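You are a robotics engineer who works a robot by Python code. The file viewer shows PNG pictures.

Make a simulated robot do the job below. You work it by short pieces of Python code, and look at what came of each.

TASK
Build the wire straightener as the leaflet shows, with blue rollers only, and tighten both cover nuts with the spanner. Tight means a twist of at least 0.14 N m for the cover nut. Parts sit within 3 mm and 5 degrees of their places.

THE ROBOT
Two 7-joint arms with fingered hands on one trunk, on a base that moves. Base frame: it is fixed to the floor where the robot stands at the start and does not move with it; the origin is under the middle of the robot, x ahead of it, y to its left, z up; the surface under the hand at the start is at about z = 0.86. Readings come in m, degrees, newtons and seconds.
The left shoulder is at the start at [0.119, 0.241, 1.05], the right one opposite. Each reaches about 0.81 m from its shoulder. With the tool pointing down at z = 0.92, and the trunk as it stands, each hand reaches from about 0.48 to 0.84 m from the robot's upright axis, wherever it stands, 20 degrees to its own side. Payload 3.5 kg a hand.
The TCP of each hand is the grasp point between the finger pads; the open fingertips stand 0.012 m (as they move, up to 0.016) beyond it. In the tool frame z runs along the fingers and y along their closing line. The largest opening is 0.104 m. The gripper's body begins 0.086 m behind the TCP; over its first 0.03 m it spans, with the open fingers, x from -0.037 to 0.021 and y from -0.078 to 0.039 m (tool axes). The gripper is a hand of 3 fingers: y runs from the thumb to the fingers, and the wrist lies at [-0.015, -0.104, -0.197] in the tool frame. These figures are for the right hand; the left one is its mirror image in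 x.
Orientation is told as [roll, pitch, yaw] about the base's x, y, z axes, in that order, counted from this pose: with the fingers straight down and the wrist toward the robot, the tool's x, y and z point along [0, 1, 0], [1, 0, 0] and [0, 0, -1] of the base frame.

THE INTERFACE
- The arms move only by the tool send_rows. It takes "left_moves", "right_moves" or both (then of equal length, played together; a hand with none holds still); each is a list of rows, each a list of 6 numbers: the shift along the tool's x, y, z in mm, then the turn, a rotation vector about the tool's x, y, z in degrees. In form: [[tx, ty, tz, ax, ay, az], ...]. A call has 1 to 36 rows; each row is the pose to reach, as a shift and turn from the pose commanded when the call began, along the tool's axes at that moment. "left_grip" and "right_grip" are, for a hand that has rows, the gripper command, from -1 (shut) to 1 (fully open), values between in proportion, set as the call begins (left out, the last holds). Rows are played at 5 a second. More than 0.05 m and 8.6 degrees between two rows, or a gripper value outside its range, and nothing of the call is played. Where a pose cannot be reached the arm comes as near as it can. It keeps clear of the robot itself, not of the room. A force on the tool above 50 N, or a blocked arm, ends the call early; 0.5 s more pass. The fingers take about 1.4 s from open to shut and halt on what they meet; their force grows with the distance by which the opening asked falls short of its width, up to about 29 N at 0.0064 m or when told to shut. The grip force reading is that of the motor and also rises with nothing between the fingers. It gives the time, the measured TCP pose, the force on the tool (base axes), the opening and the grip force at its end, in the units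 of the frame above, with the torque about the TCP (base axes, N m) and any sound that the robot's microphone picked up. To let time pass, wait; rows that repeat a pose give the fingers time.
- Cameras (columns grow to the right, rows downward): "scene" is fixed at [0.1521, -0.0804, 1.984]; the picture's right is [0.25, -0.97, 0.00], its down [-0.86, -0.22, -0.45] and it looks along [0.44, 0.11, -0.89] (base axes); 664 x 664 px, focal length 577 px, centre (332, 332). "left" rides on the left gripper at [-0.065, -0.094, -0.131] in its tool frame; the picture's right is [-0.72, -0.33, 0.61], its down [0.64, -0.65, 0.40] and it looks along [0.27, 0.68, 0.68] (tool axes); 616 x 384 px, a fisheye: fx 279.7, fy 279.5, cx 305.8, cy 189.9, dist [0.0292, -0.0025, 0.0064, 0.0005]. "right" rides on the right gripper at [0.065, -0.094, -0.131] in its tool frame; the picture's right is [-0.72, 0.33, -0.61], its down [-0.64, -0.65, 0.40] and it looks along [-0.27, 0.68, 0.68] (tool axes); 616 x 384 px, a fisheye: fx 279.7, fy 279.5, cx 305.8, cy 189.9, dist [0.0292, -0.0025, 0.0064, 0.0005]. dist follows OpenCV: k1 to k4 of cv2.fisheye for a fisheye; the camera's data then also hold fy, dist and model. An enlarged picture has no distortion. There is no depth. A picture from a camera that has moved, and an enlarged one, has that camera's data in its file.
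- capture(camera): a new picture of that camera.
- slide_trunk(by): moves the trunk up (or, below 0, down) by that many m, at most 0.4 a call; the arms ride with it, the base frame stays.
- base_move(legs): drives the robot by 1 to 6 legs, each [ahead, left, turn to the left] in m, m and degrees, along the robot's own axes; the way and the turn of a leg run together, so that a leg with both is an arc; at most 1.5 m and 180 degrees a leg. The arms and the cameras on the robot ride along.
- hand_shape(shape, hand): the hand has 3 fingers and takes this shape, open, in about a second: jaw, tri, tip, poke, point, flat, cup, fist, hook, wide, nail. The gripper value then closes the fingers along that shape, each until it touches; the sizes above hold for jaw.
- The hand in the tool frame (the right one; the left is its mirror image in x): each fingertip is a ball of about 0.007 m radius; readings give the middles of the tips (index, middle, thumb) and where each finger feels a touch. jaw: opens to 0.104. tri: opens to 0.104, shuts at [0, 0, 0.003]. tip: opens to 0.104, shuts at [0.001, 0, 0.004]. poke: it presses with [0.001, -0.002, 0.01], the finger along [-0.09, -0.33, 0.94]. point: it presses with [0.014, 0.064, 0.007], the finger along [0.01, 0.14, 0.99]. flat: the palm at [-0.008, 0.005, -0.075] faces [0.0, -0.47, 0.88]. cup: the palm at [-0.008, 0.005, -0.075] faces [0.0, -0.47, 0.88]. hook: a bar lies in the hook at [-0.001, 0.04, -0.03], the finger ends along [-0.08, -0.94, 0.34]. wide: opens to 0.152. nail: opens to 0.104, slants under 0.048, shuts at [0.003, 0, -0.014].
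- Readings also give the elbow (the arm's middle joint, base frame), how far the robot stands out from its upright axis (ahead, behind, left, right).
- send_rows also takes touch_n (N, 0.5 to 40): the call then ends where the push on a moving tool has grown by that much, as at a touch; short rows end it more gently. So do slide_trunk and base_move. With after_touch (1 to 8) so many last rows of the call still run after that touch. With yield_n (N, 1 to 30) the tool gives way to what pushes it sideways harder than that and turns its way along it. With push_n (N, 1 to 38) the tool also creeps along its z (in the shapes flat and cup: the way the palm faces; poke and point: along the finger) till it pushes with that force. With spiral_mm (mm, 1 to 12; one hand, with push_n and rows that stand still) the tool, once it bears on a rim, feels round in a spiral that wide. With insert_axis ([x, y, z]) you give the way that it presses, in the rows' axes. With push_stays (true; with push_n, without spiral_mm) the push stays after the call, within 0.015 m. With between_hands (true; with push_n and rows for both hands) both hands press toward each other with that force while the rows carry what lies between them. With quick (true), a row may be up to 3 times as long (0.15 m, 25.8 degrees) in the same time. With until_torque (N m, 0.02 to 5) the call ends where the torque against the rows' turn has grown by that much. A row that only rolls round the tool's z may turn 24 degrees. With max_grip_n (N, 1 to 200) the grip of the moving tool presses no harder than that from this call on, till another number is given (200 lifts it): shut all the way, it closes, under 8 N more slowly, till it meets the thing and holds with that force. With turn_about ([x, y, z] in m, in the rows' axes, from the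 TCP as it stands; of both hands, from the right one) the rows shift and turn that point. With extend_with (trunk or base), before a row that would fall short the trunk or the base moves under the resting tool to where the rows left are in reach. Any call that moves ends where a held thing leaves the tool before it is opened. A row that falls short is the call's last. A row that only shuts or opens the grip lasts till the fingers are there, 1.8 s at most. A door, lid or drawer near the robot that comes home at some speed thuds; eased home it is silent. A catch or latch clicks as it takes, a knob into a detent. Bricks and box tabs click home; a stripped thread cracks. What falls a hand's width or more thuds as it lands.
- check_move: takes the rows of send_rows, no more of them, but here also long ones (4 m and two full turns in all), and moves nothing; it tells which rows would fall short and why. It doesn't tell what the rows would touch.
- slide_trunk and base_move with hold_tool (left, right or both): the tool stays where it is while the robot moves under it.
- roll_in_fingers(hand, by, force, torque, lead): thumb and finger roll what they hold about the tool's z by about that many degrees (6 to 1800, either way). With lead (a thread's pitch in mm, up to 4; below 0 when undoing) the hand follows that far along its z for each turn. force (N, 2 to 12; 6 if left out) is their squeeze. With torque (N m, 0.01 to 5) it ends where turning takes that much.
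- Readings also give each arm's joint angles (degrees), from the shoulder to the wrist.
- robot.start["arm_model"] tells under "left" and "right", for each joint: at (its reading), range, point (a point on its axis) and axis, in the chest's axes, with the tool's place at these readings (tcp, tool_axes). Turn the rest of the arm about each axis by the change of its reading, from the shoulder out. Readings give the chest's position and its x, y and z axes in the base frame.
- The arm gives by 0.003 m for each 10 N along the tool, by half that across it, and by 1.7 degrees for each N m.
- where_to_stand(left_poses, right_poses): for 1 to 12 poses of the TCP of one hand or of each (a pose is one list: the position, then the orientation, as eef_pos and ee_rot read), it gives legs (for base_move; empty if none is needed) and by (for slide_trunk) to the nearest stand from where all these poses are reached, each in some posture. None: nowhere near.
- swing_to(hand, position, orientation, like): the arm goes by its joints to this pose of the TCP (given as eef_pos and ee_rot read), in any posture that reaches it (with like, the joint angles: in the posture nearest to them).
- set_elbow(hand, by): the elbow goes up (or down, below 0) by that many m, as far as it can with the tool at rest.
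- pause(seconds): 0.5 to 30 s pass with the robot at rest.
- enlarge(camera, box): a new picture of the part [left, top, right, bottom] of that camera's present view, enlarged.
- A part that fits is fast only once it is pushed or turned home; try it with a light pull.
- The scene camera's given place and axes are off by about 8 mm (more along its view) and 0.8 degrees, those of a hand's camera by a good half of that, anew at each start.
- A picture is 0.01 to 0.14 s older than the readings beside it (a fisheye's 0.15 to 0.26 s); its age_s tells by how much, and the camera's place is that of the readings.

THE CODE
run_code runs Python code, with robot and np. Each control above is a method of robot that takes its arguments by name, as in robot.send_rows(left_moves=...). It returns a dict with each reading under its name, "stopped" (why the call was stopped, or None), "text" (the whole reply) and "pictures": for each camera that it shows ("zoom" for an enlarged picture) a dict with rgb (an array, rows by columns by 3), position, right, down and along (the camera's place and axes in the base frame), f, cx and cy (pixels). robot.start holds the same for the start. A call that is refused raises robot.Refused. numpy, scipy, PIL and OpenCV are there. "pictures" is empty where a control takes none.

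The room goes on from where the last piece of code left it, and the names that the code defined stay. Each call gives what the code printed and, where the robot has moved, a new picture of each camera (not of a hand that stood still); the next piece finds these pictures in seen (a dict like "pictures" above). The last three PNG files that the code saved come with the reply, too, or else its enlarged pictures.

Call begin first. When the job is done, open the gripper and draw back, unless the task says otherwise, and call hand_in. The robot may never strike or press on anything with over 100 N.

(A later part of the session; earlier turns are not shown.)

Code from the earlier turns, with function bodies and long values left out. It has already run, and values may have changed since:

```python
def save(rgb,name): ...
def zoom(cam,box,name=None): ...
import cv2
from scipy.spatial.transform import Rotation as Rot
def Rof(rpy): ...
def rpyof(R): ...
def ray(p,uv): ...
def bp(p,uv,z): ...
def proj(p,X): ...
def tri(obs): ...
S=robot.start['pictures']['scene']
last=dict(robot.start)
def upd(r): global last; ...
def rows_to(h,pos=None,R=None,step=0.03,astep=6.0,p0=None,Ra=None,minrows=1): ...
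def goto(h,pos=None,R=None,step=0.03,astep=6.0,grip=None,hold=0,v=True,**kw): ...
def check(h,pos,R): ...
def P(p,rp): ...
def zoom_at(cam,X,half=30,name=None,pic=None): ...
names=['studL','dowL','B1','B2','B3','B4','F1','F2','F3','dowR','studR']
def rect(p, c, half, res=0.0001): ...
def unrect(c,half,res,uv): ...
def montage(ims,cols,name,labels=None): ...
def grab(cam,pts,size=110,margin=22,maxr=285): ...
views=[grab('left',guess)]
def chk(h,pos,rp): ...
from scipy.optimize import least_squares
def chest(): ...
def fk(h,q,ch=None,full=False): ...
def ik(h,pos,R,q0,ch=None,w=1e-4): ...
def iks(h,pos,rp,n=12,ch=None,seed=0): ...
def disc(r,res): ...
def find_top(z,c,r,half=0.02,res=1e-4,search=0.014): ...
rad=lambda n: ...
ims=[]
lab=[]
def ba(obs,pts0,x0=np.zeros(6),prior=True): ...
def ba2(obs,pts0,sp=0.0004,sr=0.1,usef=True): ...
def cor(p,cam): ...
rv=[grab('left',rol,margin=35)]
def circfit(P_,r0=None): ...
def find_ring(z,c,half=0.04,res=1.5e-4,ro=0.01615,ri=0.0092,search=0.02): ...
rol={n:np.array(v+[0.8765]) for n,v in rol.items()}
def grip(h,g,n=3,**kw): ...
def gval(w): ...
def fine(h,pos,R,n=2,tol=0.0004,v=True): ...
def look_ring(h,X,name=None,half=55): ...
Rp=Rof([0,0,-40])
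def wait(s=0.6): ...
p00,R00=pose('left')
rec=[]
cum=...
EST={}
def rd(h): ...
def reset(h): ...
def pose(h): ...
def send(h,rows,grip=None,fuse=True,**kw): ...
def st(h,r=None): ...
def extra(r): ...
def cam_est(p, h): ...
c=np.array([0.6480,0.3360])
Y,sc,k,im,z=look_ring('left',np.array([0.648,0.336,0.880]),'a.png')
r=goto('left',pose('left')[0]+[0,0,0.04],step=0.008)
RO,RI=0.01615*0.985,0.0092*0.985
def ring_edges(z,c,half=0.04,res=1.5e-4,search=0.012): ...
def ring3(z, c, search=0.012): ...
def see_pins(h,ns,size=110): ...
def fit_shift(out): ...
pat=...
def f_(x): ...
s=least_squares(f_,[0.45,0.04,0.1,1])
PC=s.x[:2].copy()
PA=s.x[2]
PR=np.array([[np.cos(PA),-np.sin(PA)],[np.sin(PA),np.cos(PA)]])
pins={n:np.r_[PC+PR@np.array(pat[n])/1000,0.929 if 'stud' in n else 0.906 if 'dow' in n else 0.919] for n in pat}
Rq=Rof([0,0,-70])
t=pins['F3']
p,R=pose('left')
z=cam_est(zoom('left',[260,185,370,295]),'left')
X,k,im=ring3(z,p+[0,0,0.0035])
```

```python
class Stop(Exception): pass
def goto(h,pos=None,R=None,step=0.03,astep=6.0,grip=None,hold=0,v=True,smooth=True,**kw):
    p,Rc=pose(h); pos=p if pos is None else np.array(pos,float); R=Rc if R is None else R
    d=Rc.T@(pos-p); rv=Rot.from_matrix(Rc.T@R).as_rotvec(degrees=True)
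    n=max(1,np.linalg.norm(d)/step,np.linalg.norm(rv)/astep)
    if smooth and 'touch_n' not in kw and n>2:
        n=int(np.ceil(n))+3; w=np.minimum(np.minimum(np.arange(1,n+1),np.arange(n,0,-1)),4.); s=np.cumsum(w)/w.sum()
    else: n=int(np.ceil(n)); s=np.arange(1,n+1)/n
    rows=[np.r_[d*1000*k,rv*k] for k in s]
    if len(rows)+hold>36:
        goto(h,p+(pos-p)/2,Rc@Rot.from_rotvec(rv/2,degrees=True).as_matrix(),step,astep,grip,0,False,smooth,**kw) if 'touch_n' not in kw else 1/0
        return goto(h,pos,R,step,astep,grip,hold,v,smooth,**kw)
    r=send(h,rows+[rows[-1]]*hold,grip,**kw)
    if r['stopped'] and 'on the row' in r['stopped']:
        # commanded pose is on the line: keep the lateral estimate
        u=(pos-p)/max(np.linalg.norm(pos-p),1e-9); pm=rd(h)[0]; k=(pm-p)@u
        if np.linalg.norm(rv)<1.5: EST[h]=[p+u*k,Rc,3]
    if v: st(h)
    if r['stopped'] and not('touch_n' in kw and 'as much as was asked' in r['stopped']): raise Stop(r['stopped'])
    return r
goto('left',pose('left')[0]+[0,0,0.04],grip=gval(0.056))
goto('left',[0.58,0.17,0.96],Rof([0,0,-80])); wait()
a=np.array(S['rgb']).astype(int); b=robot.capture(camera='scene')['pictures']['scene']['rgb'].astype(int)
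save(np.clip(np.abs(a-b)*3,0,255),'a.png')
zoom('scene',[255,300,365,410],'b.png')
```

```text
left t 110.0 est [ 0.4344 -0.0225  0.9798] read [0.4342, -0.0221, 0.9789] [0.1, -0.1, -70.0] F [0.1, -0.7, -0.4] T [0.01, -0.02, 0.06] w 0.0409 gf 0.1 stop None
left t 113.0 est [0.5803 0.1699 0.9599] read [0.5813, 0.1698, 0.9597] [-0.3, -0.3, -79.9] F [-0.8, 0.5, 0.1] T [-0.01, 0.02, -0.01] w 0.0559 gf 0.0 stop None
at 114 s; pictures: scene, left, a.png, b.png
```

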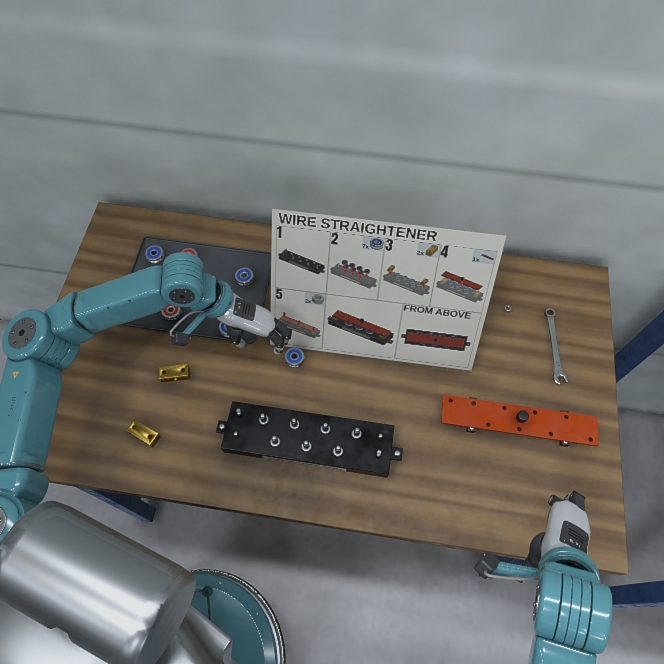

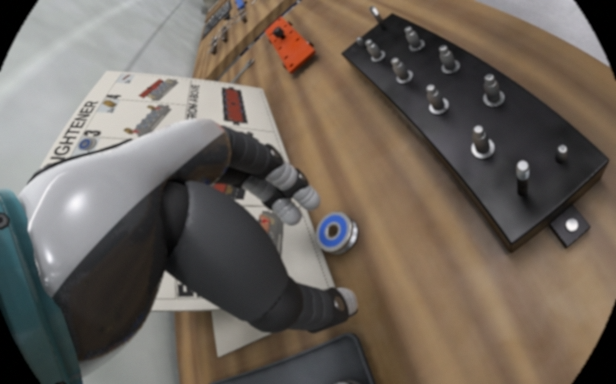

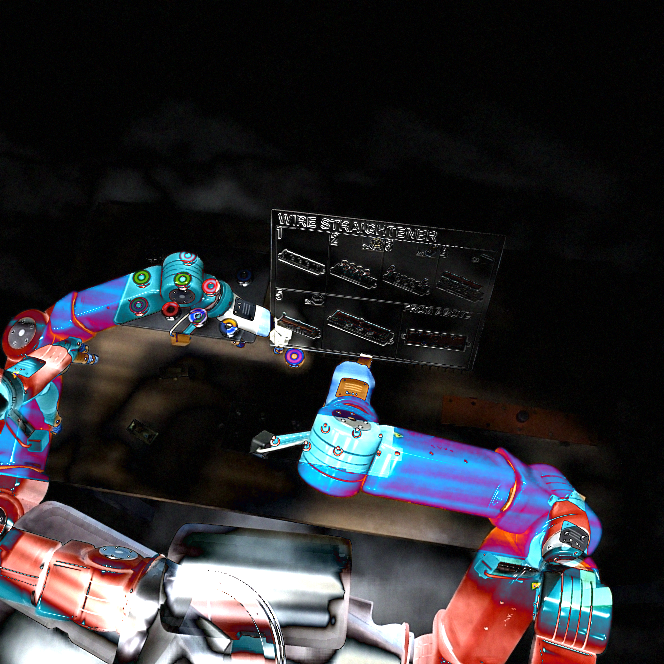

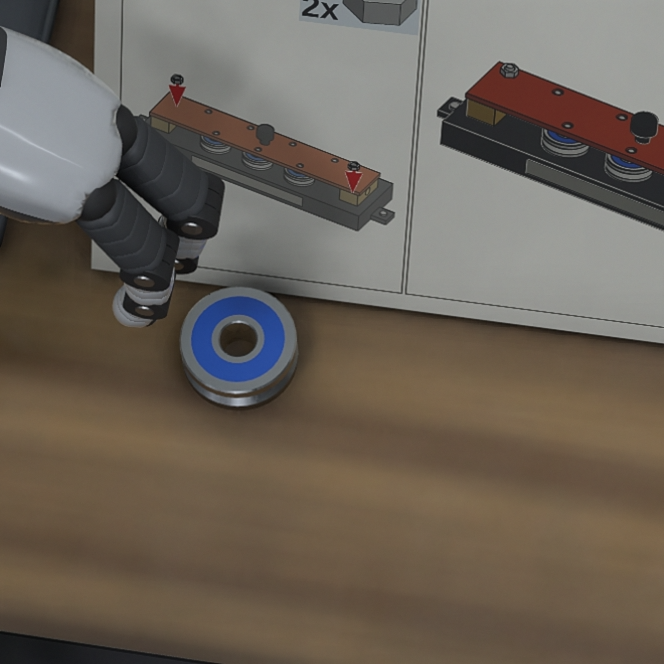

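```python
upd(robot.hand_shape(shape='jaw',hand='left')); grip('left',gval(0.056),6); wait()
g=bp(cam_est(robot.capture(camera='left')['pictures']['left'],'left'),(334,231),0.876)
z=cam_est(zoom_at('left',g,55),'left'); X,k,im=ring3(z,g); print(g,X,k)
Rp=Rof([0,0,-84])
def above(X,R,off,z): 
    p=np.array(X)-R@np.array([off[0],off[1],0]); p[2]=z; return p
goto('left',above(X,Rp,(0.002,-0.001),0.93),Rp); goto('left',above(X,Rp,(0.002,-0.001),0.895),Rp,step=0.012); wait()
z=cam_est(zoom_at('left',X,55,'a.png'),'left'); X,k,im=ring3(z,X); print(X,k); Xf=X
```

```text
grip 0.077 w 0.0562 gf 0.0 [[-0.0043, 0.0368, 0.0042], [0.0111, 0.0351, 0.0041], [0.0007, -0.0362, 0.0032]] {} None
[0.6072 0.1135 0.876 ] [0.6086 0.1131 0.8763] 240
left t 118.7 est [0.6067 0.1118 0.9298] read [0.6066, 0.1116, 0.9293] [-0.2, 0.4, -84.3] F [0.4, -0.7, -0.7] T [0.0, 0.0, -0.05] w 0.0562 gf 0.1 stop None
left t 120.2 est [0.6069 0.1116 0.8948] read [0.6077, 0.1105, 0.8939] [-0.3, 0.3, -84.4] F [0.8, -1.1, -0.3] T [0.0, 0.0, 0.02] w 0.0562 gf 0.0 stop None
[0.607  0.1148 0.8773] 240
at 121 s; pictures: scene, left, a.png
```

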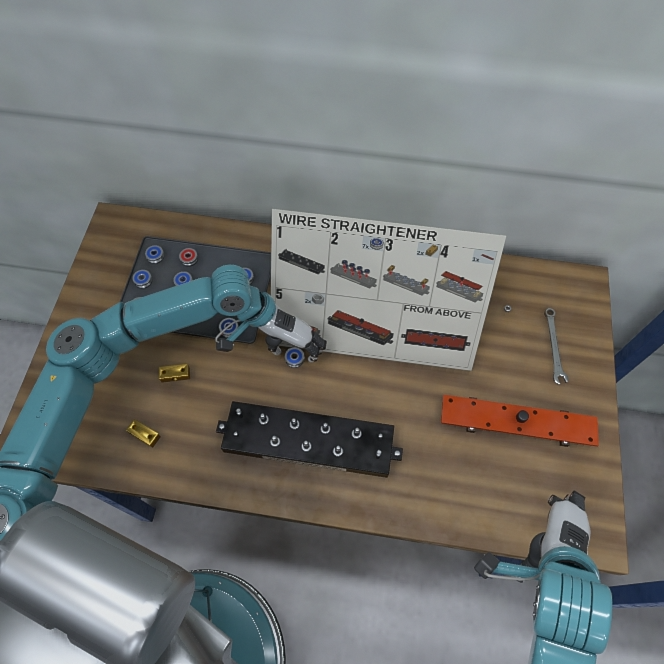

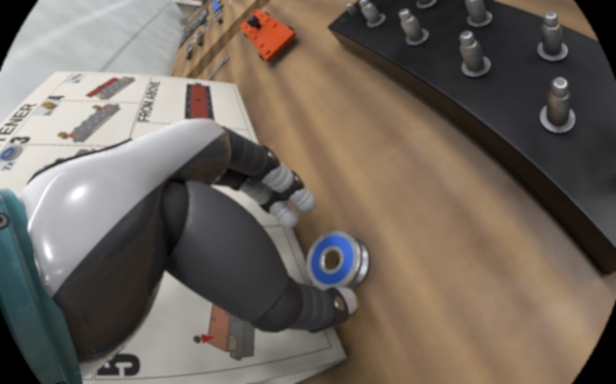

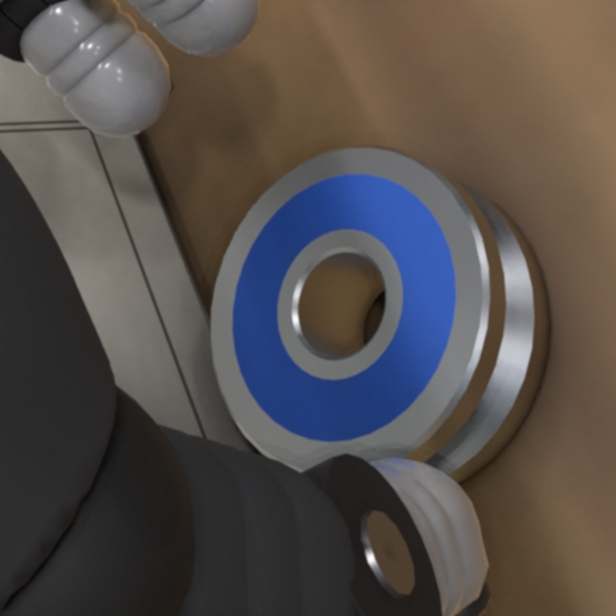

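```python
def inhand(h='left',name=None,prev=None):
    p,R=pose(h); z=cam_est(zoom(h,[260,190,370,300],name),h)
    X,k,im=ring3(z,p+R@(np.array([0,0,-0.0035]) if prev is None else prev)); return R.T@(X-p),k
goto('left',above(Xf,Rp,(0.002,-0.001),0.882),Rp,step=0.01)
r=goto('left',above(Xf,Rp,(0.002,-0.001),0.868),Rp,step=0.0015,touch_n=2.5); extra(r)
send('left',[[0,0,-0.7,0,0,0]]*2); wait(); print('before',inhand()[0]*1000)
grip('left',-1,6,max_grip_n=8); wait(); print('closed',inhand()[0]*1000)
send('left',[[0,0,-1,0,0,0],[0,0,-2,0,0,0]])
for i in range(5):
    wait(1.0); o,k=inhand(name='a.png'); print(last['time'],(o*1000).round(2),k,last['left_width'],last['left_gripper_force'],last.get('left_touch'))
```

```text
left t 121.7 est [0.605  0.1134 0.8821] read [0.6047, 0.1122, 0.8823] [-0.1, -0.2, -84.3] F [-0.7, 0.0, -0.3] T [0.03, -0.02, -0.02] w 0.0562 gf 0.0 stop None
left t 124.4 est [0.6051 0.1136 0.8721] read [0.6057, 0.1138, 0.8721] [-0.1, -0.2, -84.3] F [0.2, -0.1, 1.0] T [0.0, -0.01, 0.02] w 0.0565 gf 0.1 stop stopped in row 10 (left hand): the force on the tool changed by as much as was asked; the commanded pose now lies on the row's line, as far along as the tool got
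   > left_touch: [-, [0.0069, 0.0337, 0.0129], -]
   > stopped in row 10 (left hand): the force on the tool changed by as much as was asked; the commanded pose now lies on the row's line, as far along as the tool got
before [ 3.9059  2.2276 -5.3823]
 grip -1 w 0.0331 gf 5.1 [[-0.0057, 0.0219, 0.0036], [0.0109, 0.0223, 0.0038], [-0.0001, -0.025, 0.0031]] {'left_touch': [[-0.0042, 0.017, 0.0047], [0.01, 0.0179, 0.0046], [0.0015, -0.0194, 0.0028]]} None
closed [ 4.1342 -0.0747 -5.3814]
130.1 [ 6.35  1.54 -0.21] 175 0.0332 5.2 [[-0.0044, 0.0176, 0.0044], [0.01, 0.018, 0.004], [0.0006, -0.0211, 0.003]]
131.1 [ 6.35  1.55 -0.17] 174 0.0332 5.1 [[-0.004, 0.0176, 0.004], [0.01, 0.0186, 0.0044], [0.0004, -0.0196, 0.003]]
132.1 [ 6.35  1.56 -0.19] 175 0.0332 5.4 [[-0.0043, 0.017, 0.0041], [0.0091, 0.018, 0.0046], [0.0013, -0.0194, 0.0028]]
133.1 [ 6.35  1.54 -0.18] 175 0.0332 5.4 [[-0.0038, 0.0174, 0.004], [0.0094, 0.0173, 0.0035], [0.0015, -0.0195, 0.003]]
134.1 [ 6.34  1.52 -0.22] 175 0.0332 5.6 [[-0.0042, 0.0175, 0.0037], [0.0097, 0.0181, 0.004], [0.0013, -0.0202, 0.0034]]
at 134 s; pictures: scene, left, a.png
```

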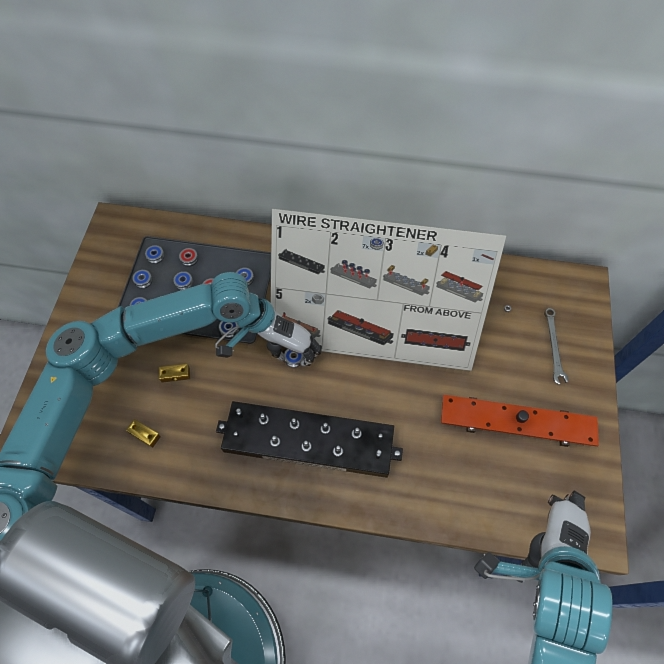

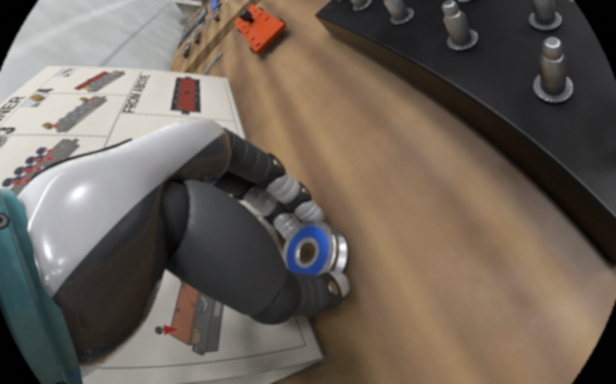

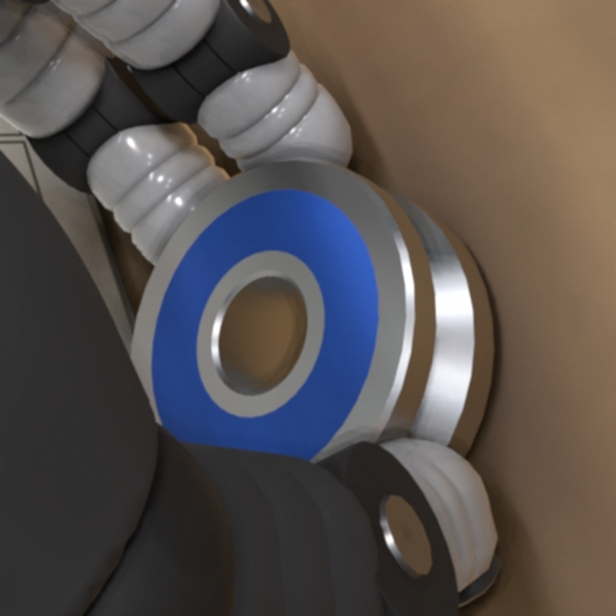

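```python
def blue_edges(z):
    f=z['rgb'].astype(np.float32); d=cv2.GaussianBlur(f[...,2]-f[...,0],(0,0),1.2); b=d/(f[...,2]+20)
    m=(b>0.28).astype(np.uint8); m=cv2.morphologyEx(m,cv2.MORPH_OPEN,np.ones((3,3)))
    n,lab,stats,cen=cv2.connectedComponentsWithStats(m); return d,m,lab,stats,cen
def ringpose(z,X0,n0=(0,0,1),draw=None):
    f=z['rgb'].astype(np.float32); d=cv2.GaussianBlur(f[...,2]-f[...,0],(0,0),1.2)
    o=np.array(z['position']); Rc=np.array([z['right'],z['down'],z['along']]).T
    X=np.array(X0,float); n0=np.array(n0,float); B0=Rot.align_vectors([n0],[[0,0,1]])[0].as_matrix(); x=np.r_[X,0,0]
    def basis(x): return B0@Rot.from_rotvec([x[3],x[4],0]).as_matrix()
    def pr(P_):
        c=(P_-o)@Rc; return np.stack([z['cx']+z['f']*c[...,0]/c[...,2],z['cy']+z['f']*c[...,1]/c[...,2]],-1)
    T=np.radians(np.arange(0,360,3))
    for it,wd in enumerate((0.003,0.002,0.001,0.0008)):
        B=basis(x); pts=[]
        for r0,sg in((RO,-1),(RI,1)):
            rr=r0+sg*np.linspace(-wd,wd,61); dirs=np.cos(T)[:,None]*B[:,0]+np.sin(T)[:,None]*B[:,1]
            uv=pr(x[:3]+dirs[:,None,:]*rr[None,:,None])
            P_=cv2.remap(d,(uv[...,0]-.5).astype(np.float32),(uv[...,1]-.5).astype(np.float32),cv2.INTER_LINEAR)
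            for a,u in zip(P_,uv):
                lo,hi=a[:4].mean(),a[-4:].mean()
                if hi-lo<35: continue
                th=(lo+hi)/2; k=np.argmax(a>th)
                if k==0: continue
                w=(th-a[k-1])/(a[k]-a[k-1]); pts.append(np.r_[u[k-1]+w*(u[k]-u[k-1]),r0])
        pts=np.array(pts); D=np.c_[(pts[:,0]-z['cx'])/z['f'],(pts[:,1]-z['cy'])/z['f'],np.ones(len(pts))]@Rc.T
        def fn(x):
            n=basis(x)[:,2]; t=((x[:3]-o)@n)/(D@n); return (np.linalg.norm(o+D*t[:,None]-x[:3],axis=1)-pts[:,2])*1000
        s=least_squares(fn,x,loss='cauchy',f_scale=(0.5,0.2,0.08,0.05)[it],x_scale=[.001]*3+[.02]*2); x=s.x
    if draw:
        im=z['rgb'].copy(); B=basis(x)
        for r0 in(RO,RI): cv2.polylines(im,[((pr(x[:3]+r0*(np.cos(T)[:,None]*B[:,0]+np.sin(T)[:,None]*B[:,1]))-.5)*16).astype(np.int32)],True,(255,255,0),1,cv2.LINE_AA,4)
        save(im,draw)
    return x[:3],basis(x)[:,2],int((np.abs(s.fun)<0.15).sum())
def inhand(h='left',name=None,prev=None,v=True):
    p,R=pose(h); z=cam_est(zoom(h,[258,190,368,300]),h)
    X,k,im=ring3(z,p+R@(np.array([0,0,-0.0035]) if prev is None else prev))
    X,n,k=ringpose(z,X,-R[:,2],name); o=R.T@(X-p); nt=-R.T@n
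    if v: print('  t',last['time'],'ring in tool',(o*1000).round(2),'tilt x,y deg',np.degrees(nt[:2]).round(1),k,'w',last[h+'_width'],'gf',last[h+'_gripper_force'])
    return o,nt,k
inhand(name='a.png')
send('left',[[0,0,-1,0,0,0],[0,0,-2,0,0,0]]); wait(); inhand(name='b.png')
```

```text
t 134.1 ring in tool [ 5.11 -0.21 -2.63] tilt x,y deg [-2.1 -0.2] 213 w 0.0332 gf 5.6
  t 135.3 ring in tool [ 4.72 -0.64 -3.03] tilt x,y deg [-2.5  0. ] 213 w 0.0331 gf 5.8
at 135 s; pictures: scene, a.png, b.png
```

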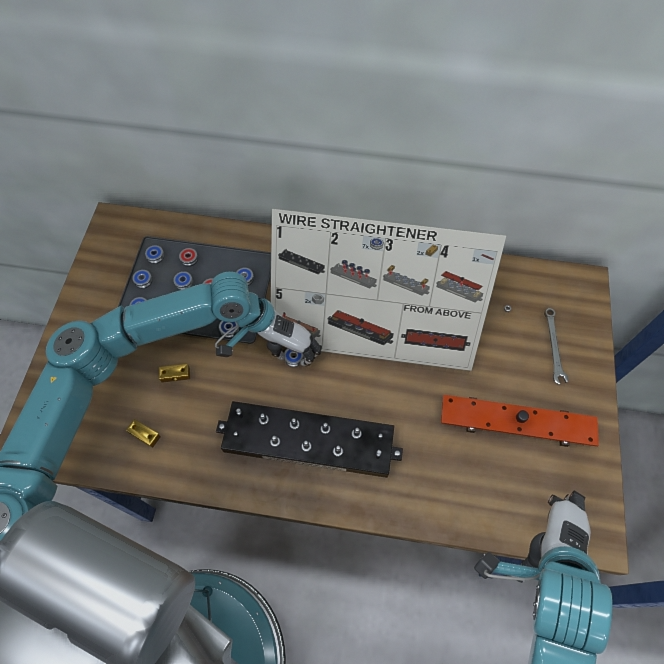

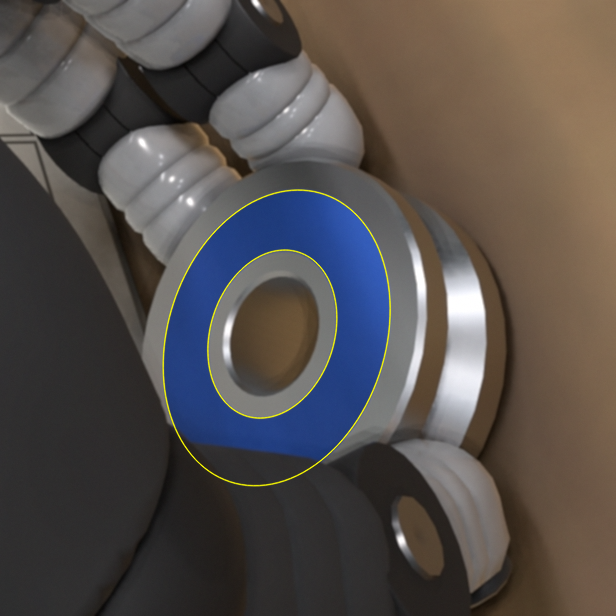

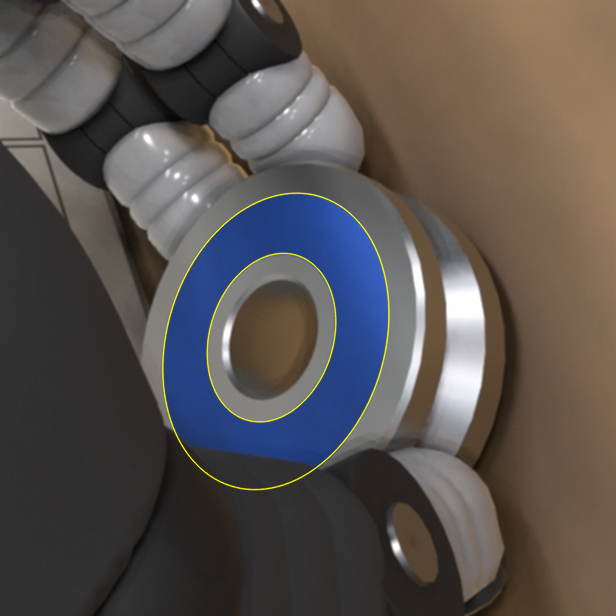

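```python
p,R=pose('left')
for tp,yaw in [([0.56,0.105],-84),([0.56,0.16],-60),([0.56,0.06],-75),([0.56,0.10],-70)]:
    goto('left',tp+[p[2]+0.001],Rof([0,0,yaw]),step=0.02,astep=4,v=False); wait(); o,nt,k=inhand(name='a.png')
    if abs(o[0]-0.0047)>0.002: break
print(last['left_touch'],last['left_fingertips'])
```

```text
t 137.5 ring in tool [ 4.62 -2.21 -3.69] tilt x,y deg [ 0.4 -0.1] 212 w 0.0317 gf 8.4
  t 140.2 ring in tool [ 4.46 -0.77 -4.07] tilt x,y deg [ 0.  -0.2] 212 w 0.0317 gf 8.2
  t 142.6 ring in tool [ 3.    0.36 -2.73] tilt x,y deg [ 0.3 -0.1] 211 w 0.0327 gf 8.4
  t 144.2 ring in tool [ 4.63 -0.76 -4.15] tilt x,y deg [-1.7  0.6] 210 w 0.0327 gf 7.9
[[-0.004, 0.0174, 0.0045], [0.0103, 0.0186, 0.0025], [0.0013, -0.0206, 0.0021]] [[-0.0057, 0.0219, 0.0036], [0.0102, 0.0229, 0.0024], [-0.0009, -0.0253, 0.0035]]
at 144 s; pictures: scene, left, a.png
```

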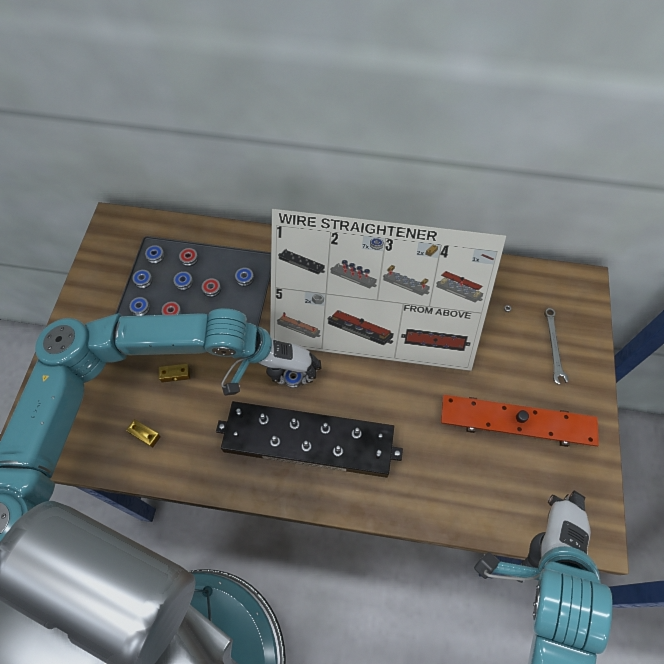

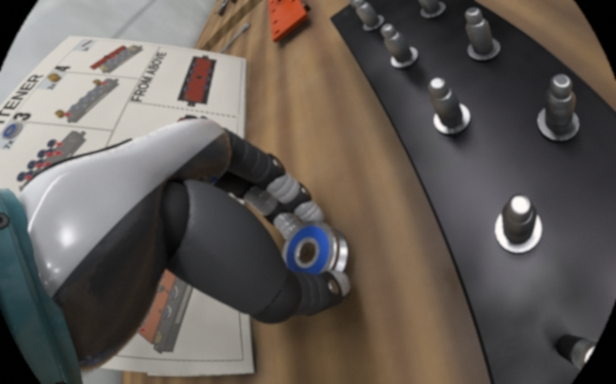

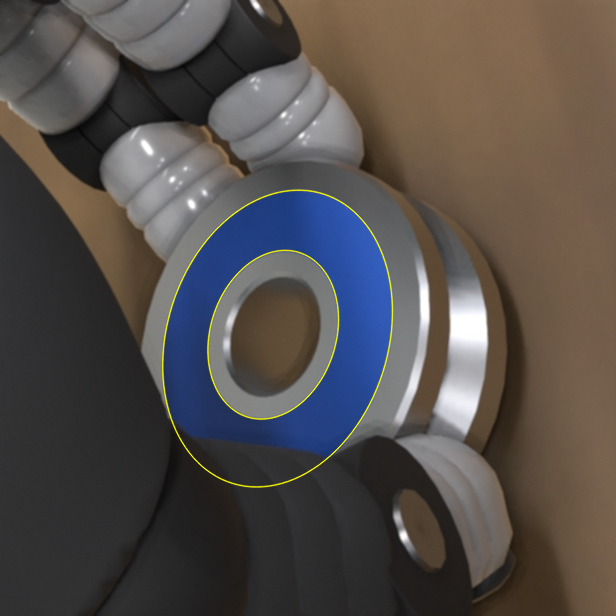

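```python
def mount(p,P_,R):
    Rc=np.array([p['right'],p['down'],p['along']]).T
    return R.T@(np.array(p['position'])-P_),R.T@Rc
M0=None
for v in views+rv:
    t,Rm=mount(v['pic'],*v['pose'])
    if M0 is None: M0=Rm
    print((t*1000).round(2),Rot.from_matrix(M0.T@Rm).as_rotvec(degrees=True).round(2))
print(M0)
for p_,R_,z in rec:
    t,Rm=mount(z,p_,R_); print('rec',(t*1000).round(2),Rot.from_matrix(M0.T@Rm).as_rotvec(degrees=True).round(2))
r=robot.capture(camera='left'); print(r.keys()); print(mount(r['pictures']['left'],*rd('left')))
```

```text
[ -66.17  -93.8  -132.02] [-0.  0.  0.]
[ -66.68  -93.22 -131.95] [ 0.14 -0.1   0.12]
[ -64.53  -93.66 -131.22] [ 0.21 -0.14  0.19]
[ -66.92  -92.39 -132.04] [ 0.2  -0.22  0.14]
[ -66.05  -93.95 -131.64] [ 0.16 -0.15  0.14]
[ -64.66  -93.72 -131.66] [ 0.12 -0.11  0.23]
[ -66.48  -94.23 -131.13] [ 0.07 -0.17  0.19]
[ -65.78  -91.79 -130.92] [-0.06 -0.11  0.09]
[ -65.3   -92.13 -131.82] [ 0.09 -0.14  0.2 ]
[ -67.47  -94.26 -129.82] [ 0.04 -0.13  0.06]
[ -65.18  -94.93 -131.69] [ 0.1  -0.13  0.09]
[ -66.58  -92.2  -129.82] [ 0.09 -0.14  0.11]
[[-0.7212  0.6388  0.2681]
 [-0.3261 -0.6545  0.6822]
 [ 0.6112  0.4045  0.6803]]
rec [ -61.53  -86.22 -125.48] [-0.13 -0.78  0.01]
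rec [ -61.27  -85.91 -124.79] [-0.14 -0.81  0.04]
rec [ -64.48  -84.13 -122.98] [-0.13 -0.77  0.04]
rec [ -63.19  -86.79 -125.17] [-0.17 -0.74  0.02]
rec [ -62.19  -84.74 -124.75] [-0.05 -0.62  0.02]
rec [ -62.4   -85.61 -124.04] [-0.08 -0.58 -0.02]
rec [ -61.74  -86.56 -125.53] [-0.15 -0.53  0.03]
rec [ -61.92  -85.37 -126.03] [-0.15 -0.49 -0.03]
rec [ -61.8   -86.14 -125.81] [-0.11 -0.4   0.01]
rec [ -61.58  -84.48 -124.44] [-0.1  -0.53 -0.08]
dict_keys(['stopped', 'text', 'taken', 'pictures'])
(array([-0.0655, -0.0933, -0.1313]), array([[-0.719 ,  0.6416,  0.2672],
       [-0.3258, -0.6507,  0.6859],
       [ 0.614 ,  0.4061,  0.6768]]))
at 144 s; pictures: none, as the robot has not moved
```

```python
Rs=Rot.from_matrix([mount(v['pic'],*v['pose'])[1] for v in views+rv]).mean().as_matrix(); print(Rs)
MNT={'left':(np.array([-0.0653,-0.0937,-0.1312]),Rs)}
Mx=np.diag([-1,1,1.]); MNT['right']=(Mx@MNT['left'][0],Mx@Rs@Mx)
print(MNT['right'],mount(robot.start['pictures']['right'],np.array(robot.start['right_eef_pos']),Rof(robot.start['right_ee_rot'])))
def cam_est(p,h,ps=None):
    pe,Re=ps or pose(h); t,Rm=MNT[h]; q=dict(p); q['position']=pe+Re@t; q['right'],q['down'],q['along']=(Re@Rm).T
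    return cor(q,h)
o,nt,k=inhand()
Rq=Rof([0,0,-70]); t=pins['F3']
goto('left',pose('left')[0]*[1,1,0]+[0,0,0.95],Rq,step=0.015); 
goto('left',above(t,Rq,o,0.95),Rq,step=0.02); wait(); o,nt,k=inhand()
goto('left',above(t,Rq,o,0.936),Rq,step=0.008); wait(); o,nt,k=inhand()
out,ims,lab=see_pins('left',names); print(fit_shift(out)); montage(ims,6,'a.png',lab)
```

```text
[[-0.7191  0.6409  0.2687]
 [-0.326  -0.6526  0.684 ]
 [ 0.6137  0.4043  0.6782]]
(array([ 0.0653, -0.0937, -0.1312]), array([[-0.7191, -0.6409, -0.2687],
       [ 0.326 , -0.6526,  0.684 ],
       [-0.6137,  0.4043,  0.6782]])) (array([ 0.065 , -0.0932, -0.1312]), array([[-0.7197, -0.6395, -0.2705],
       [ 0.3224, -0.6528,  0.6855],
       [-0.615 ,  0.4061,  0.6759]]))
  t 144.2 ring in tool [ 5.01 -1.52 -3.89] tilt x,y deg [-1.6  0.4] 210 w 0.0327 gf 7.9
left t 146.1 est [0.5602 0.0999 0.9498] read [0.5601, 0.0988, 0.9492] [0.1, 0.2, -70.0] F [0.5, -0.3, -1.3] T [-0.02, -0.03, -0.01] w 0.0327 gf 7.7 stop None
left t 149.2 est [ 0.4309 -0.0262  0.9504] read [0.4322, -0.0262, 0.9515] [0.1, 0.2, -70.0] F [-0.3, -0.3, -1.2] T [-0.01, 0.01, 0.0] w 0.0327 gf 7.6 stop None
  t 149.8 ring in tool [ 5.23 -1.43 -3.85] tilt x,y deg [-1.8  0.3] 210 w 0.0327 gf 7.8
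left t 150.5 est [ 0.4303 -0.0262  0.9359] read [0.4304, -0.0266, 0.9356] [0.0, 0.1, -70.1] F [0.0, 0.4, -0.2] T [0.01, 0.01, -0.01] w 0.0327 gf 7.8 stop None
  t 151.1 ring in tool [ 5.23 -1.45 -3.86] tilt x,y deg [-1.9  0.3] 210 w 0.0327 gf 7.9
(array([ 0.0018,  0.0015, -0.0005]), {'B3': 0.64, 'F2': 0.51, 'studR': 0.18})
at 151 s; pictures: scene, left, a.png
```

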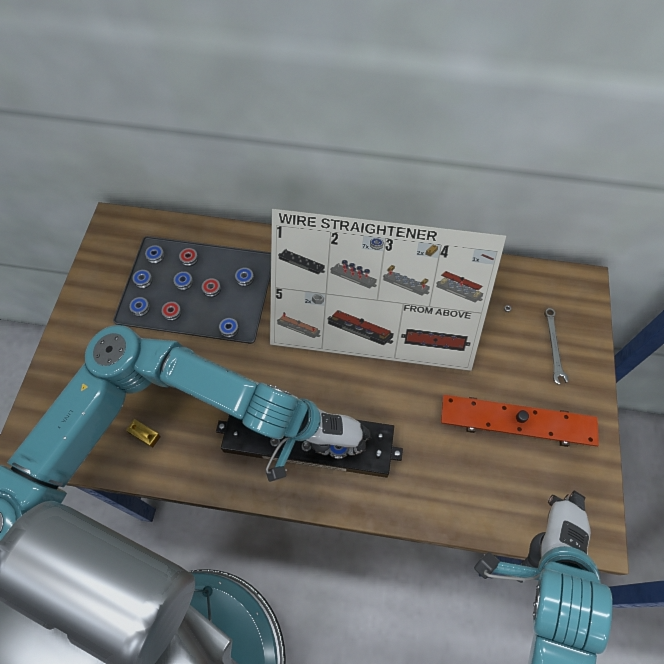

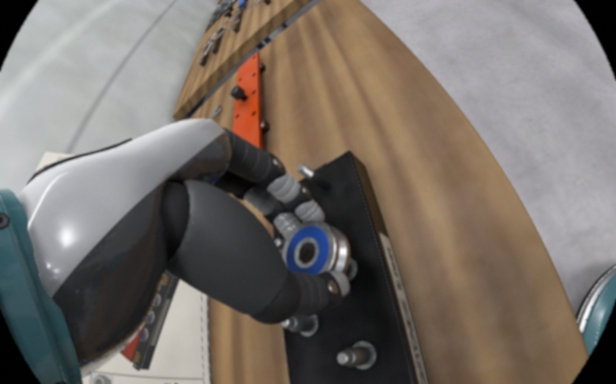

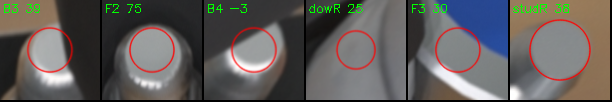

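```python
sh,_=fit_shift(out); T=t+sh
goto('left',above(T,Rq,o,0.932),Rq,hold=1)
r=goto('left',above(T,Rq,o,0.895),Rq,step=0.002,touch_n=3); extra(r); wait(); st('left'); inhand(name='a.png')
```

```text
left t 151.8 est [ 0.4319 -0.0247  0.9321] read [0.4312, -0.0249, 0.9324] [0.2, 0.1, -70.1] F [0.2, 0.0, -1.7] T [0.01, 0.04, 0.0] w 0.0327 gf 8.1 stop None
left t 154.8 est [ 0.432  -0.0247  0.9112] read [0.4325, -0.026, 0.9112] [0.1, 0.1, -70.2] F [-1.2, 0.8, -1.9] T [0.01, 0.0, -0.01] w 0.0328 gf 7.5 stop stopped in row 13 (left hand): the force on the tool changed by as much as was asked; the commanded pose now lies on the row's line, as far along as the tool got
   > left_touch: [[-0.0045, 0.017, 0.0038], [0.0106, 0.0173, 0.0032], [0.0, -0.0198, 0.0032]]
   > stopped in row 13 (left hand): the force on the tool changed by as much as was asked; the commanded pose now lies on the row's line, as far along as the tool got
left t 155.4 est [ 0.432  -0.0247  0.9112] read [0.4324, -0.0259, 0.911] [0.1, 0.1, -70.2] F [-1.1, 0.3, -1.5] T [0.01, 0.01, -0.02] w 0.0328 gf 8.3 stop None
  t 155.4 ring in tool [ 4.89 -1.8  -3.87] tilt x,y deg [-1.8  0.4] 210 w 0.0328 gf 8.3
at 155 s; pictures: scene, left, a.png
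```

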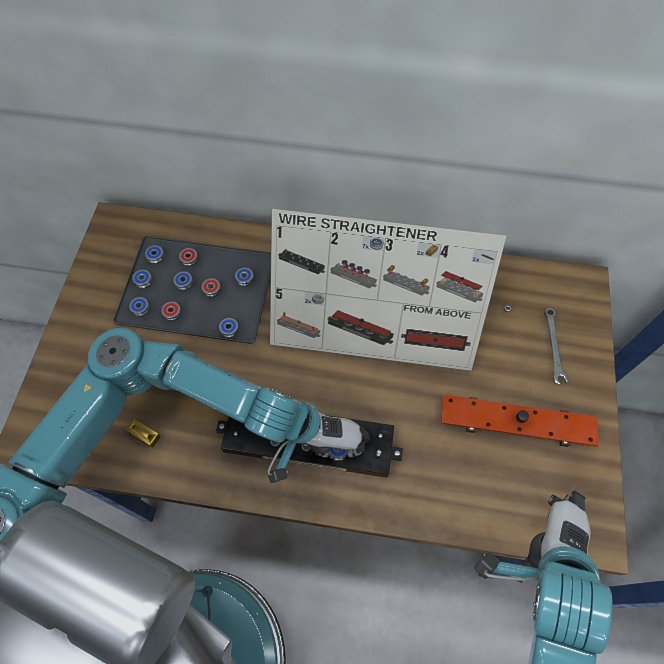

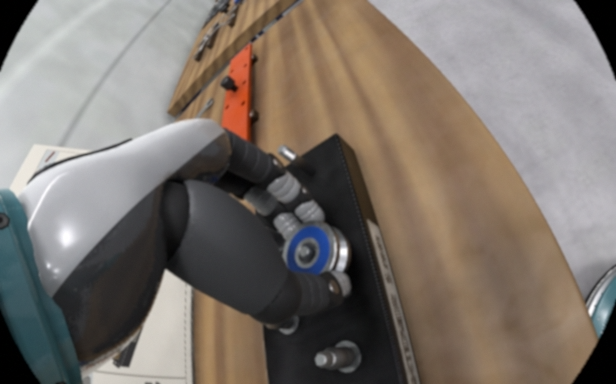

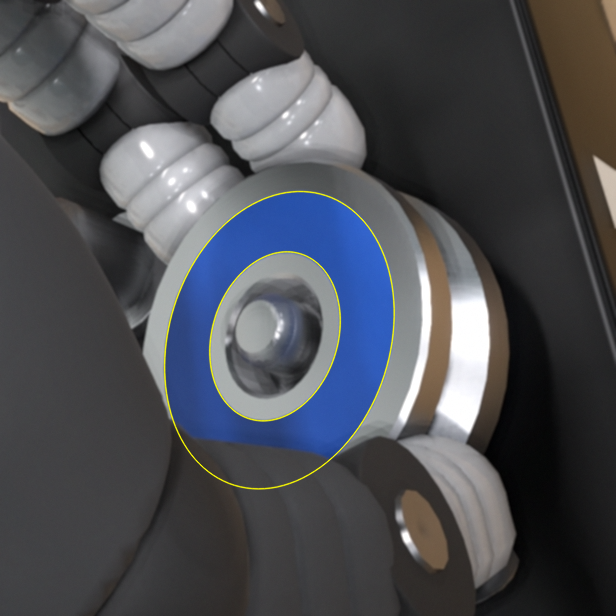

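```python
goto('left',pose('left')[0]+[-0.0005,0.0004,0],hold=1)
r=goto('left',pose('left')[0]*[1,1,0]+[0,0,0.895],step=0.0015,touch_n=5); extra(r); r=wait(); extra(r); st('left'); inhand(name='a.png')
```

```text
left t 155.9 est [ 0.4315 -0.0243  0.9112] read [0.4324, -0.0259, 0.9109] [0.1, 0.1, -70.2] F [-0.7, 0.2, -1.0] T [0.01, -0.02, 0.03] w 0.0328 gf 8.3 stop None
left t 158.0 est [ 0.4315 -0.0243  0.9054] read [0.4317, -0.0252, 0.9054] [0.1, 0.1, -70.2] F [-0.4, 1.1, 0.4] T [0.01, 0.02, 0.0] w 0.0333 gf 7.8 stop stopped in row 8 (left hand): the force on the tool changed by as much as was asked; the commanded pose now lies on the row's line, as far along as the tool got
   > left_touch: [[-0.0054, 0.0177, 0.0036], [0.0096, 0.018, 0.0031], [0.0002, -0.0199, 0.0026]]
   > stopped in row 8 (left hand): the force on the tool changed by as much as was asked; the commanded pose now lies on the row's line, as far along as the tool got
   > left_mean force: [0.1, -0.02, 1.29]
   > left_touch: [[-0.0046, 0.0172, 0.0037], [0.0095, 0.018, 0.0034], [-0.0001, -0.0198, 0.0032]]
   > right_mean force: [0.13, 0.12, 0.27]
left t 158.6 est [ 0.4315 -0.0243  0.9054] read [0.4317, -0.0252, 0.9054] [0.1, 0.1, -70.2] F [0.9, -0.2, 1.8] T [0.02, 0.0, 0.01] w 0.0333 gf 7.6 stop None
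  t 158.6 ring in tool [ 4.88 -1.73 -4.52] tilt x,y deg [-0.4  0. ] 192 w 0.0333 gf 7.6
at 159 s; pictures: scene, left, a.png
```

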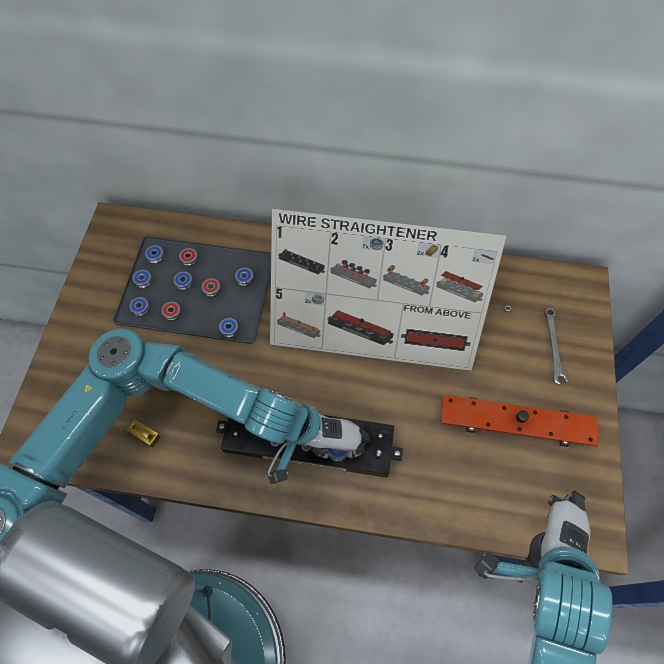

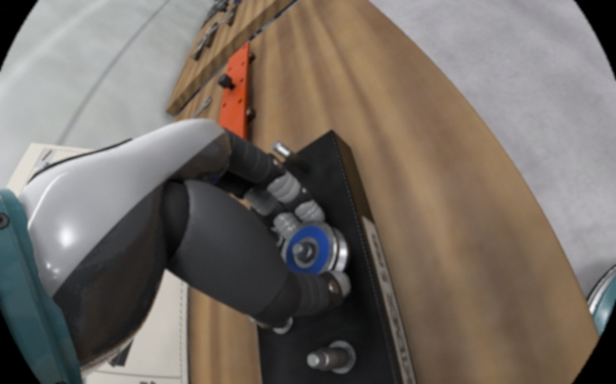

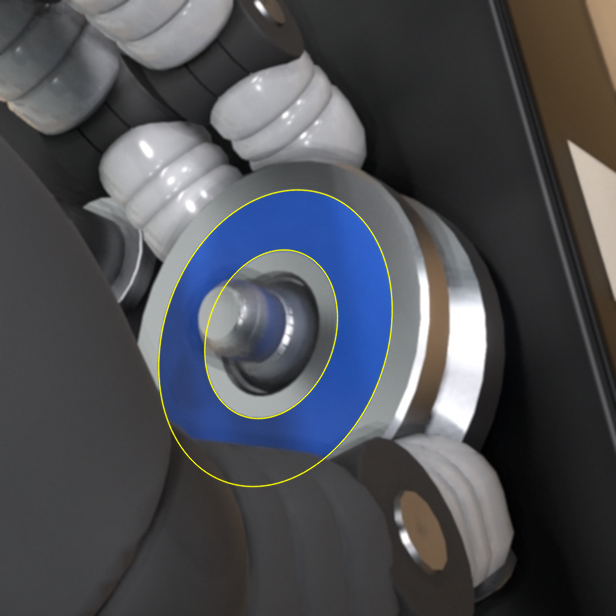

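```python
grip('left',gval(0.048),5)
goto('left',pose('left')[0]+[0,0,0.05],step=0.01); wait()
z=cam_est(zoom_at('left',np.r_[T[:2],0.91],55),'left'); X,n,k=ringpose(z,np.r_[T[:2],0.91],draw='b.png'); print('seated',X,n,k)
for n in rol: rol[n][2]=0.880
def pick_roller(n,yaw,h='left'):
    Rp=Rof([0,0,yaw]); X=rol[n]; off=(0.0035,-0.001)
    goto(h,above(X,Rp,off,0.96),Rp,grip=gval(0.055),v=False)
    goto(h,above(X,Rp,off,0.90),Rp,step=0.02,v=False); wait()
    z=cam_est(zoom_at(h,X,55),h); X,k,im=ring3(z,X); print(n,'at',X,k); assert k>150
    zt=X[2]
    goto(h,above(X,Rp,off,zt+0.004),Rp,step=0.008,v=False)
    r=goto(h,above(X,Rp,off,zt-0.0038),Rp,step=0.002,touch_n=3,hold=1); wait(); inhand(h)
    grip(h,-1,7,max_grip_n=8); wait(); inhand(h)
    goto(h,pose(h)[0]+[0,0,0.005],step=0.002,v=False); wait(1.0); return inhand(h,'a.png')
o,nt,k=pick_roller('r6',-60)
```

```text
grip -0.077 w 0.0469 gf 0.1 [[-0.0065, 0.0306, 0.0046], [0.0102, 0.0305, 0.0034], [-0.0002, -0.032, 0.0029]] {} None
left t 162.6 est [ 0.4315 -0.0241  0.9558] read [0.4315, -0.0238, 0.9568] [0.1, 0.1, -70.2] F [0.1, 0.4, -0.5] T [0.0, -0.02, 0.01] w 0.0469 gf 0.1 stop None
seated [ 0.4348 -0.0221  0.9098] [0.0008 0.0038 1.    ] 222
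r6 at [0.6403 0.2662 0.8817] 220
left t 170.7 est [0.6377 0.2636 0.878 ] read [0.6378, 0.2633, 0.8785] [-0.1, -0.1, -60.1] F [0.5, 0.8, 0.0] T [0.0, -0.01, 0.02] w 0.0538 gf 0.1 stop None
  t 171.3 ring in tool [ 3.27 -1.31 -2.86] tilt x,y deg [-0.  -0.1] 240 w 0.0538 gf 0.0
 grip -1 w 0.0332 gf 5.3 [[-0.007, 0.0222, 0.0037], [0.0111, 0.023, 0.0018], [0.0001, -0.0268, 0.0028]] {'left_touch': [[-0.0043, 0.0172, 0.0042], [0.0105, 0.0166, 0.0028], [0.0021, -0.0205, 0.0023]]} None
  t 174.3 ring in tool [ 4.02 -1.89 -2.98] tilt x,y deg [-0.  -0.2] 219 w 0.0332 gf 5.6
  t 176.6 ring in tool [ 4.06 -1.87 -2.82] tilt x,y deg [ 0.4 -0.4] 218 w 0.0331 gf 5.3
at 177 s; pictures: scene, left, b.png, a.png
```

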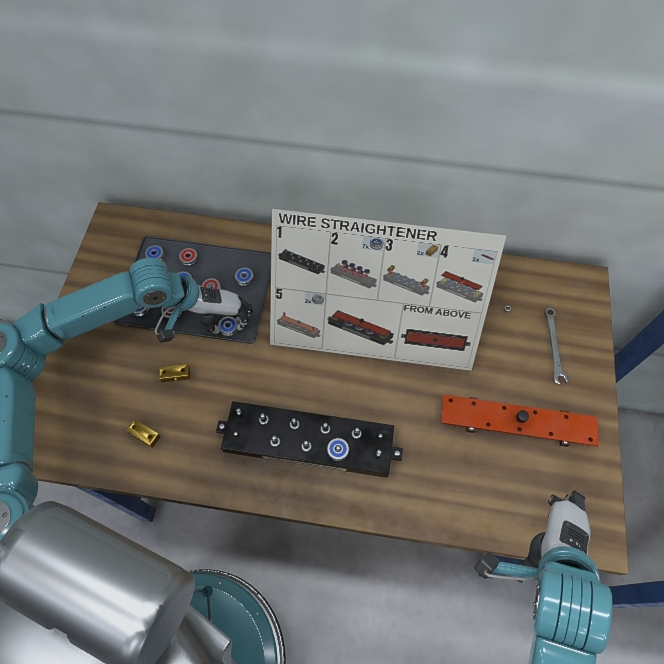

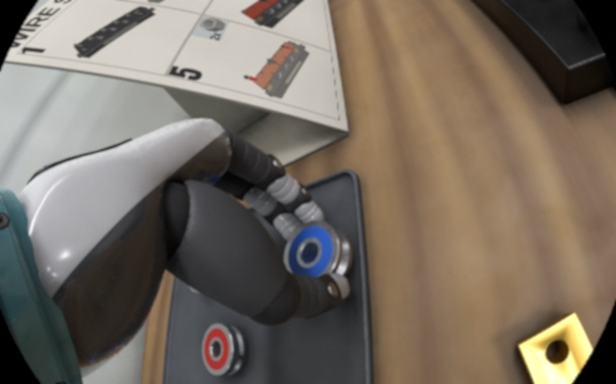

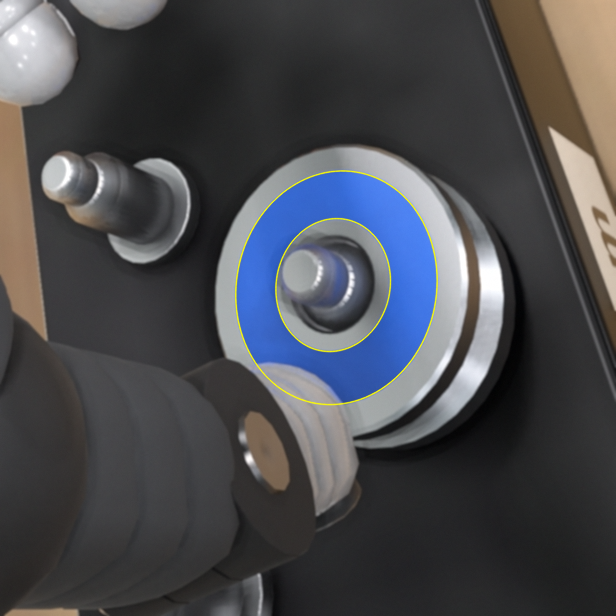

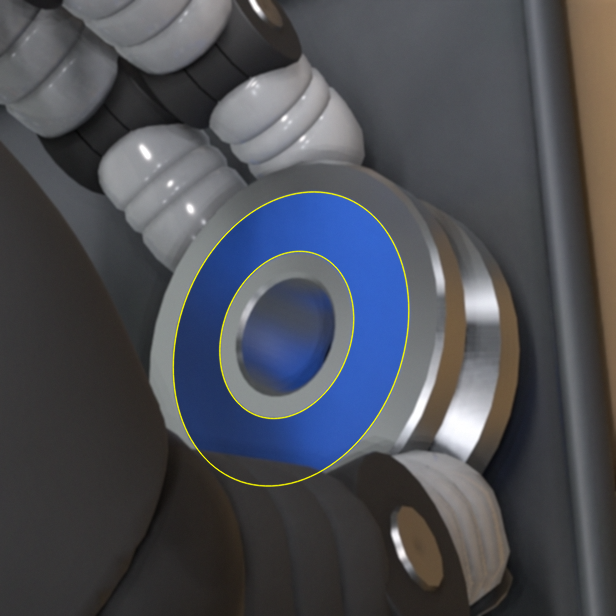

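```python
def carry_roller(o,via,yaw,h='left'):
    Rq=Rof([0,0,yaw]); p,R=pose(h)
    goto(h,[p[0],p[1],0.902],step=0.008,v=False)
    for w in via:
        goto(h,[w[0],w[1],0.902],Rq if w is via[-1] else pose(h)[1],step=0.02,astep=4,v=False); wait(); o2,nt,k=inhand(h)
        if np.linalg.norm((o2-o)[:2])>0.0018 or np.abs(nt[:2]).max()>0.07: raise Stop('roller creeps')
    goto(h,[via[-1][0],via[-1][1],0.945],step=0.012,v=False); return o2
def place_roller(pn,yaw,o,h='left'):
    Rq=Rof([0,0,yaw]); t=pins[pn]
    goto(h,above(t,Rq,o,0.945),Rq,step=0.02,astep=4,v=False); wait(); o,nt,k=inhand(h)
    out,ims,lab=see_pins(h,[n for n in names if n!=pn]); montage(ims,6,'b.png',lab)
    sh=np.array([0.0012,0.001,0])
    if len(out)>=2:
        s2,e=fit_shift(out)
        while len(out)>2 and max(e.values())>0.9: out.pop(max(e,key=e.get)); s2,e=fit_shift(out)
        print('  shift',(s2*1000).round(1),e)
        if max(e.values())<1.0 and np.abs(s2).max()<0.0035: sh=s2
    T=t+sh
    goto(h,above(T,Rq,o,0.931),Rq,step=0.006,hold=1,v=False)
    for it in range(4):
        r=goto(h,pose(h)[0]*[1,1,0]+[0,0,0.899],step=0.002,touch_n=4.5,v=False); r=wait(); F=np.array(r[h+'_mean force']); p=pose(h)[0]
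        print('  down to',p,'F',F)
        if p[2]<0.9085: break
        if np.linalg.norm(F[:2])>0.5: goto(h,p+np.r_[F[:2]/np.linalg.norm(F[:2])*0.0006,0.0003],hold=1,v=False)
    o2,nt,k=inhand(h,'a.png'); ztop=p[2]-o2[2]; print('  ring top',ztop)
    if ztop>0.9125: raise Stop('not seated')
    grip(h,gval(0.047),5); goto(h,pose(h)[0]*[1,1,0]+[0,0,0.955],step=0.01,v=False); wait()
    z=cam_est(zoom_at(h,np.r_[T[:2],0.91],55),h); X,n,k=ringpose(z,np.r_[T[:2],0.91],draw='c.png'); print('seated',pn,X,n,k)
o=carry_roller(o,[(0.56,0.17)],-70); place_roller('F2',-70,o)
```

```text
t 181.0 ring in tool [ 4.08 -1.73 -2.51] tilt x,y deg [-0.6  0.5] 214 w 0.032 gf 8.8
  t 186.4 ring in tool [ 4.52 -1.11 -2.32] tilt x,y deg [-2.6 -1. ] 218 w 0.0313 gf 8.7
  shift [ 0.4  1.7 -0.5] {'B2': 0.08, 'F1': 0.34, 'B3': 0.44, 'F3': 0.11, 'dowR': 0.15}
  down to [0.4256 0.036  0.9063] F [ 0.29 -0.36  0.92]
  t 191.9 ring in tool [ 4.   -1.55 -3.26] tilt x,y deg [-0.2 -0.2] 202 w 0.0342 gf 8.1
  ring top 0.9095631564167457
 grip -0.096 w 0.047 gf 0.1 [[-0.0056, 0.0306, 0.0041], [0.0104, 0.0308, 0.0042], [-0.0001, -0.0324, 0.0026]] {'left_touch': [[-0.0078, 0.04, -0.002], None, None]} None
seated F2 [0.43   0.0382 0.9092] [0.0008 0.0036 1.    ] 218
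at 197 s; pictures: scene, left, b.png, a.png, c.png
```

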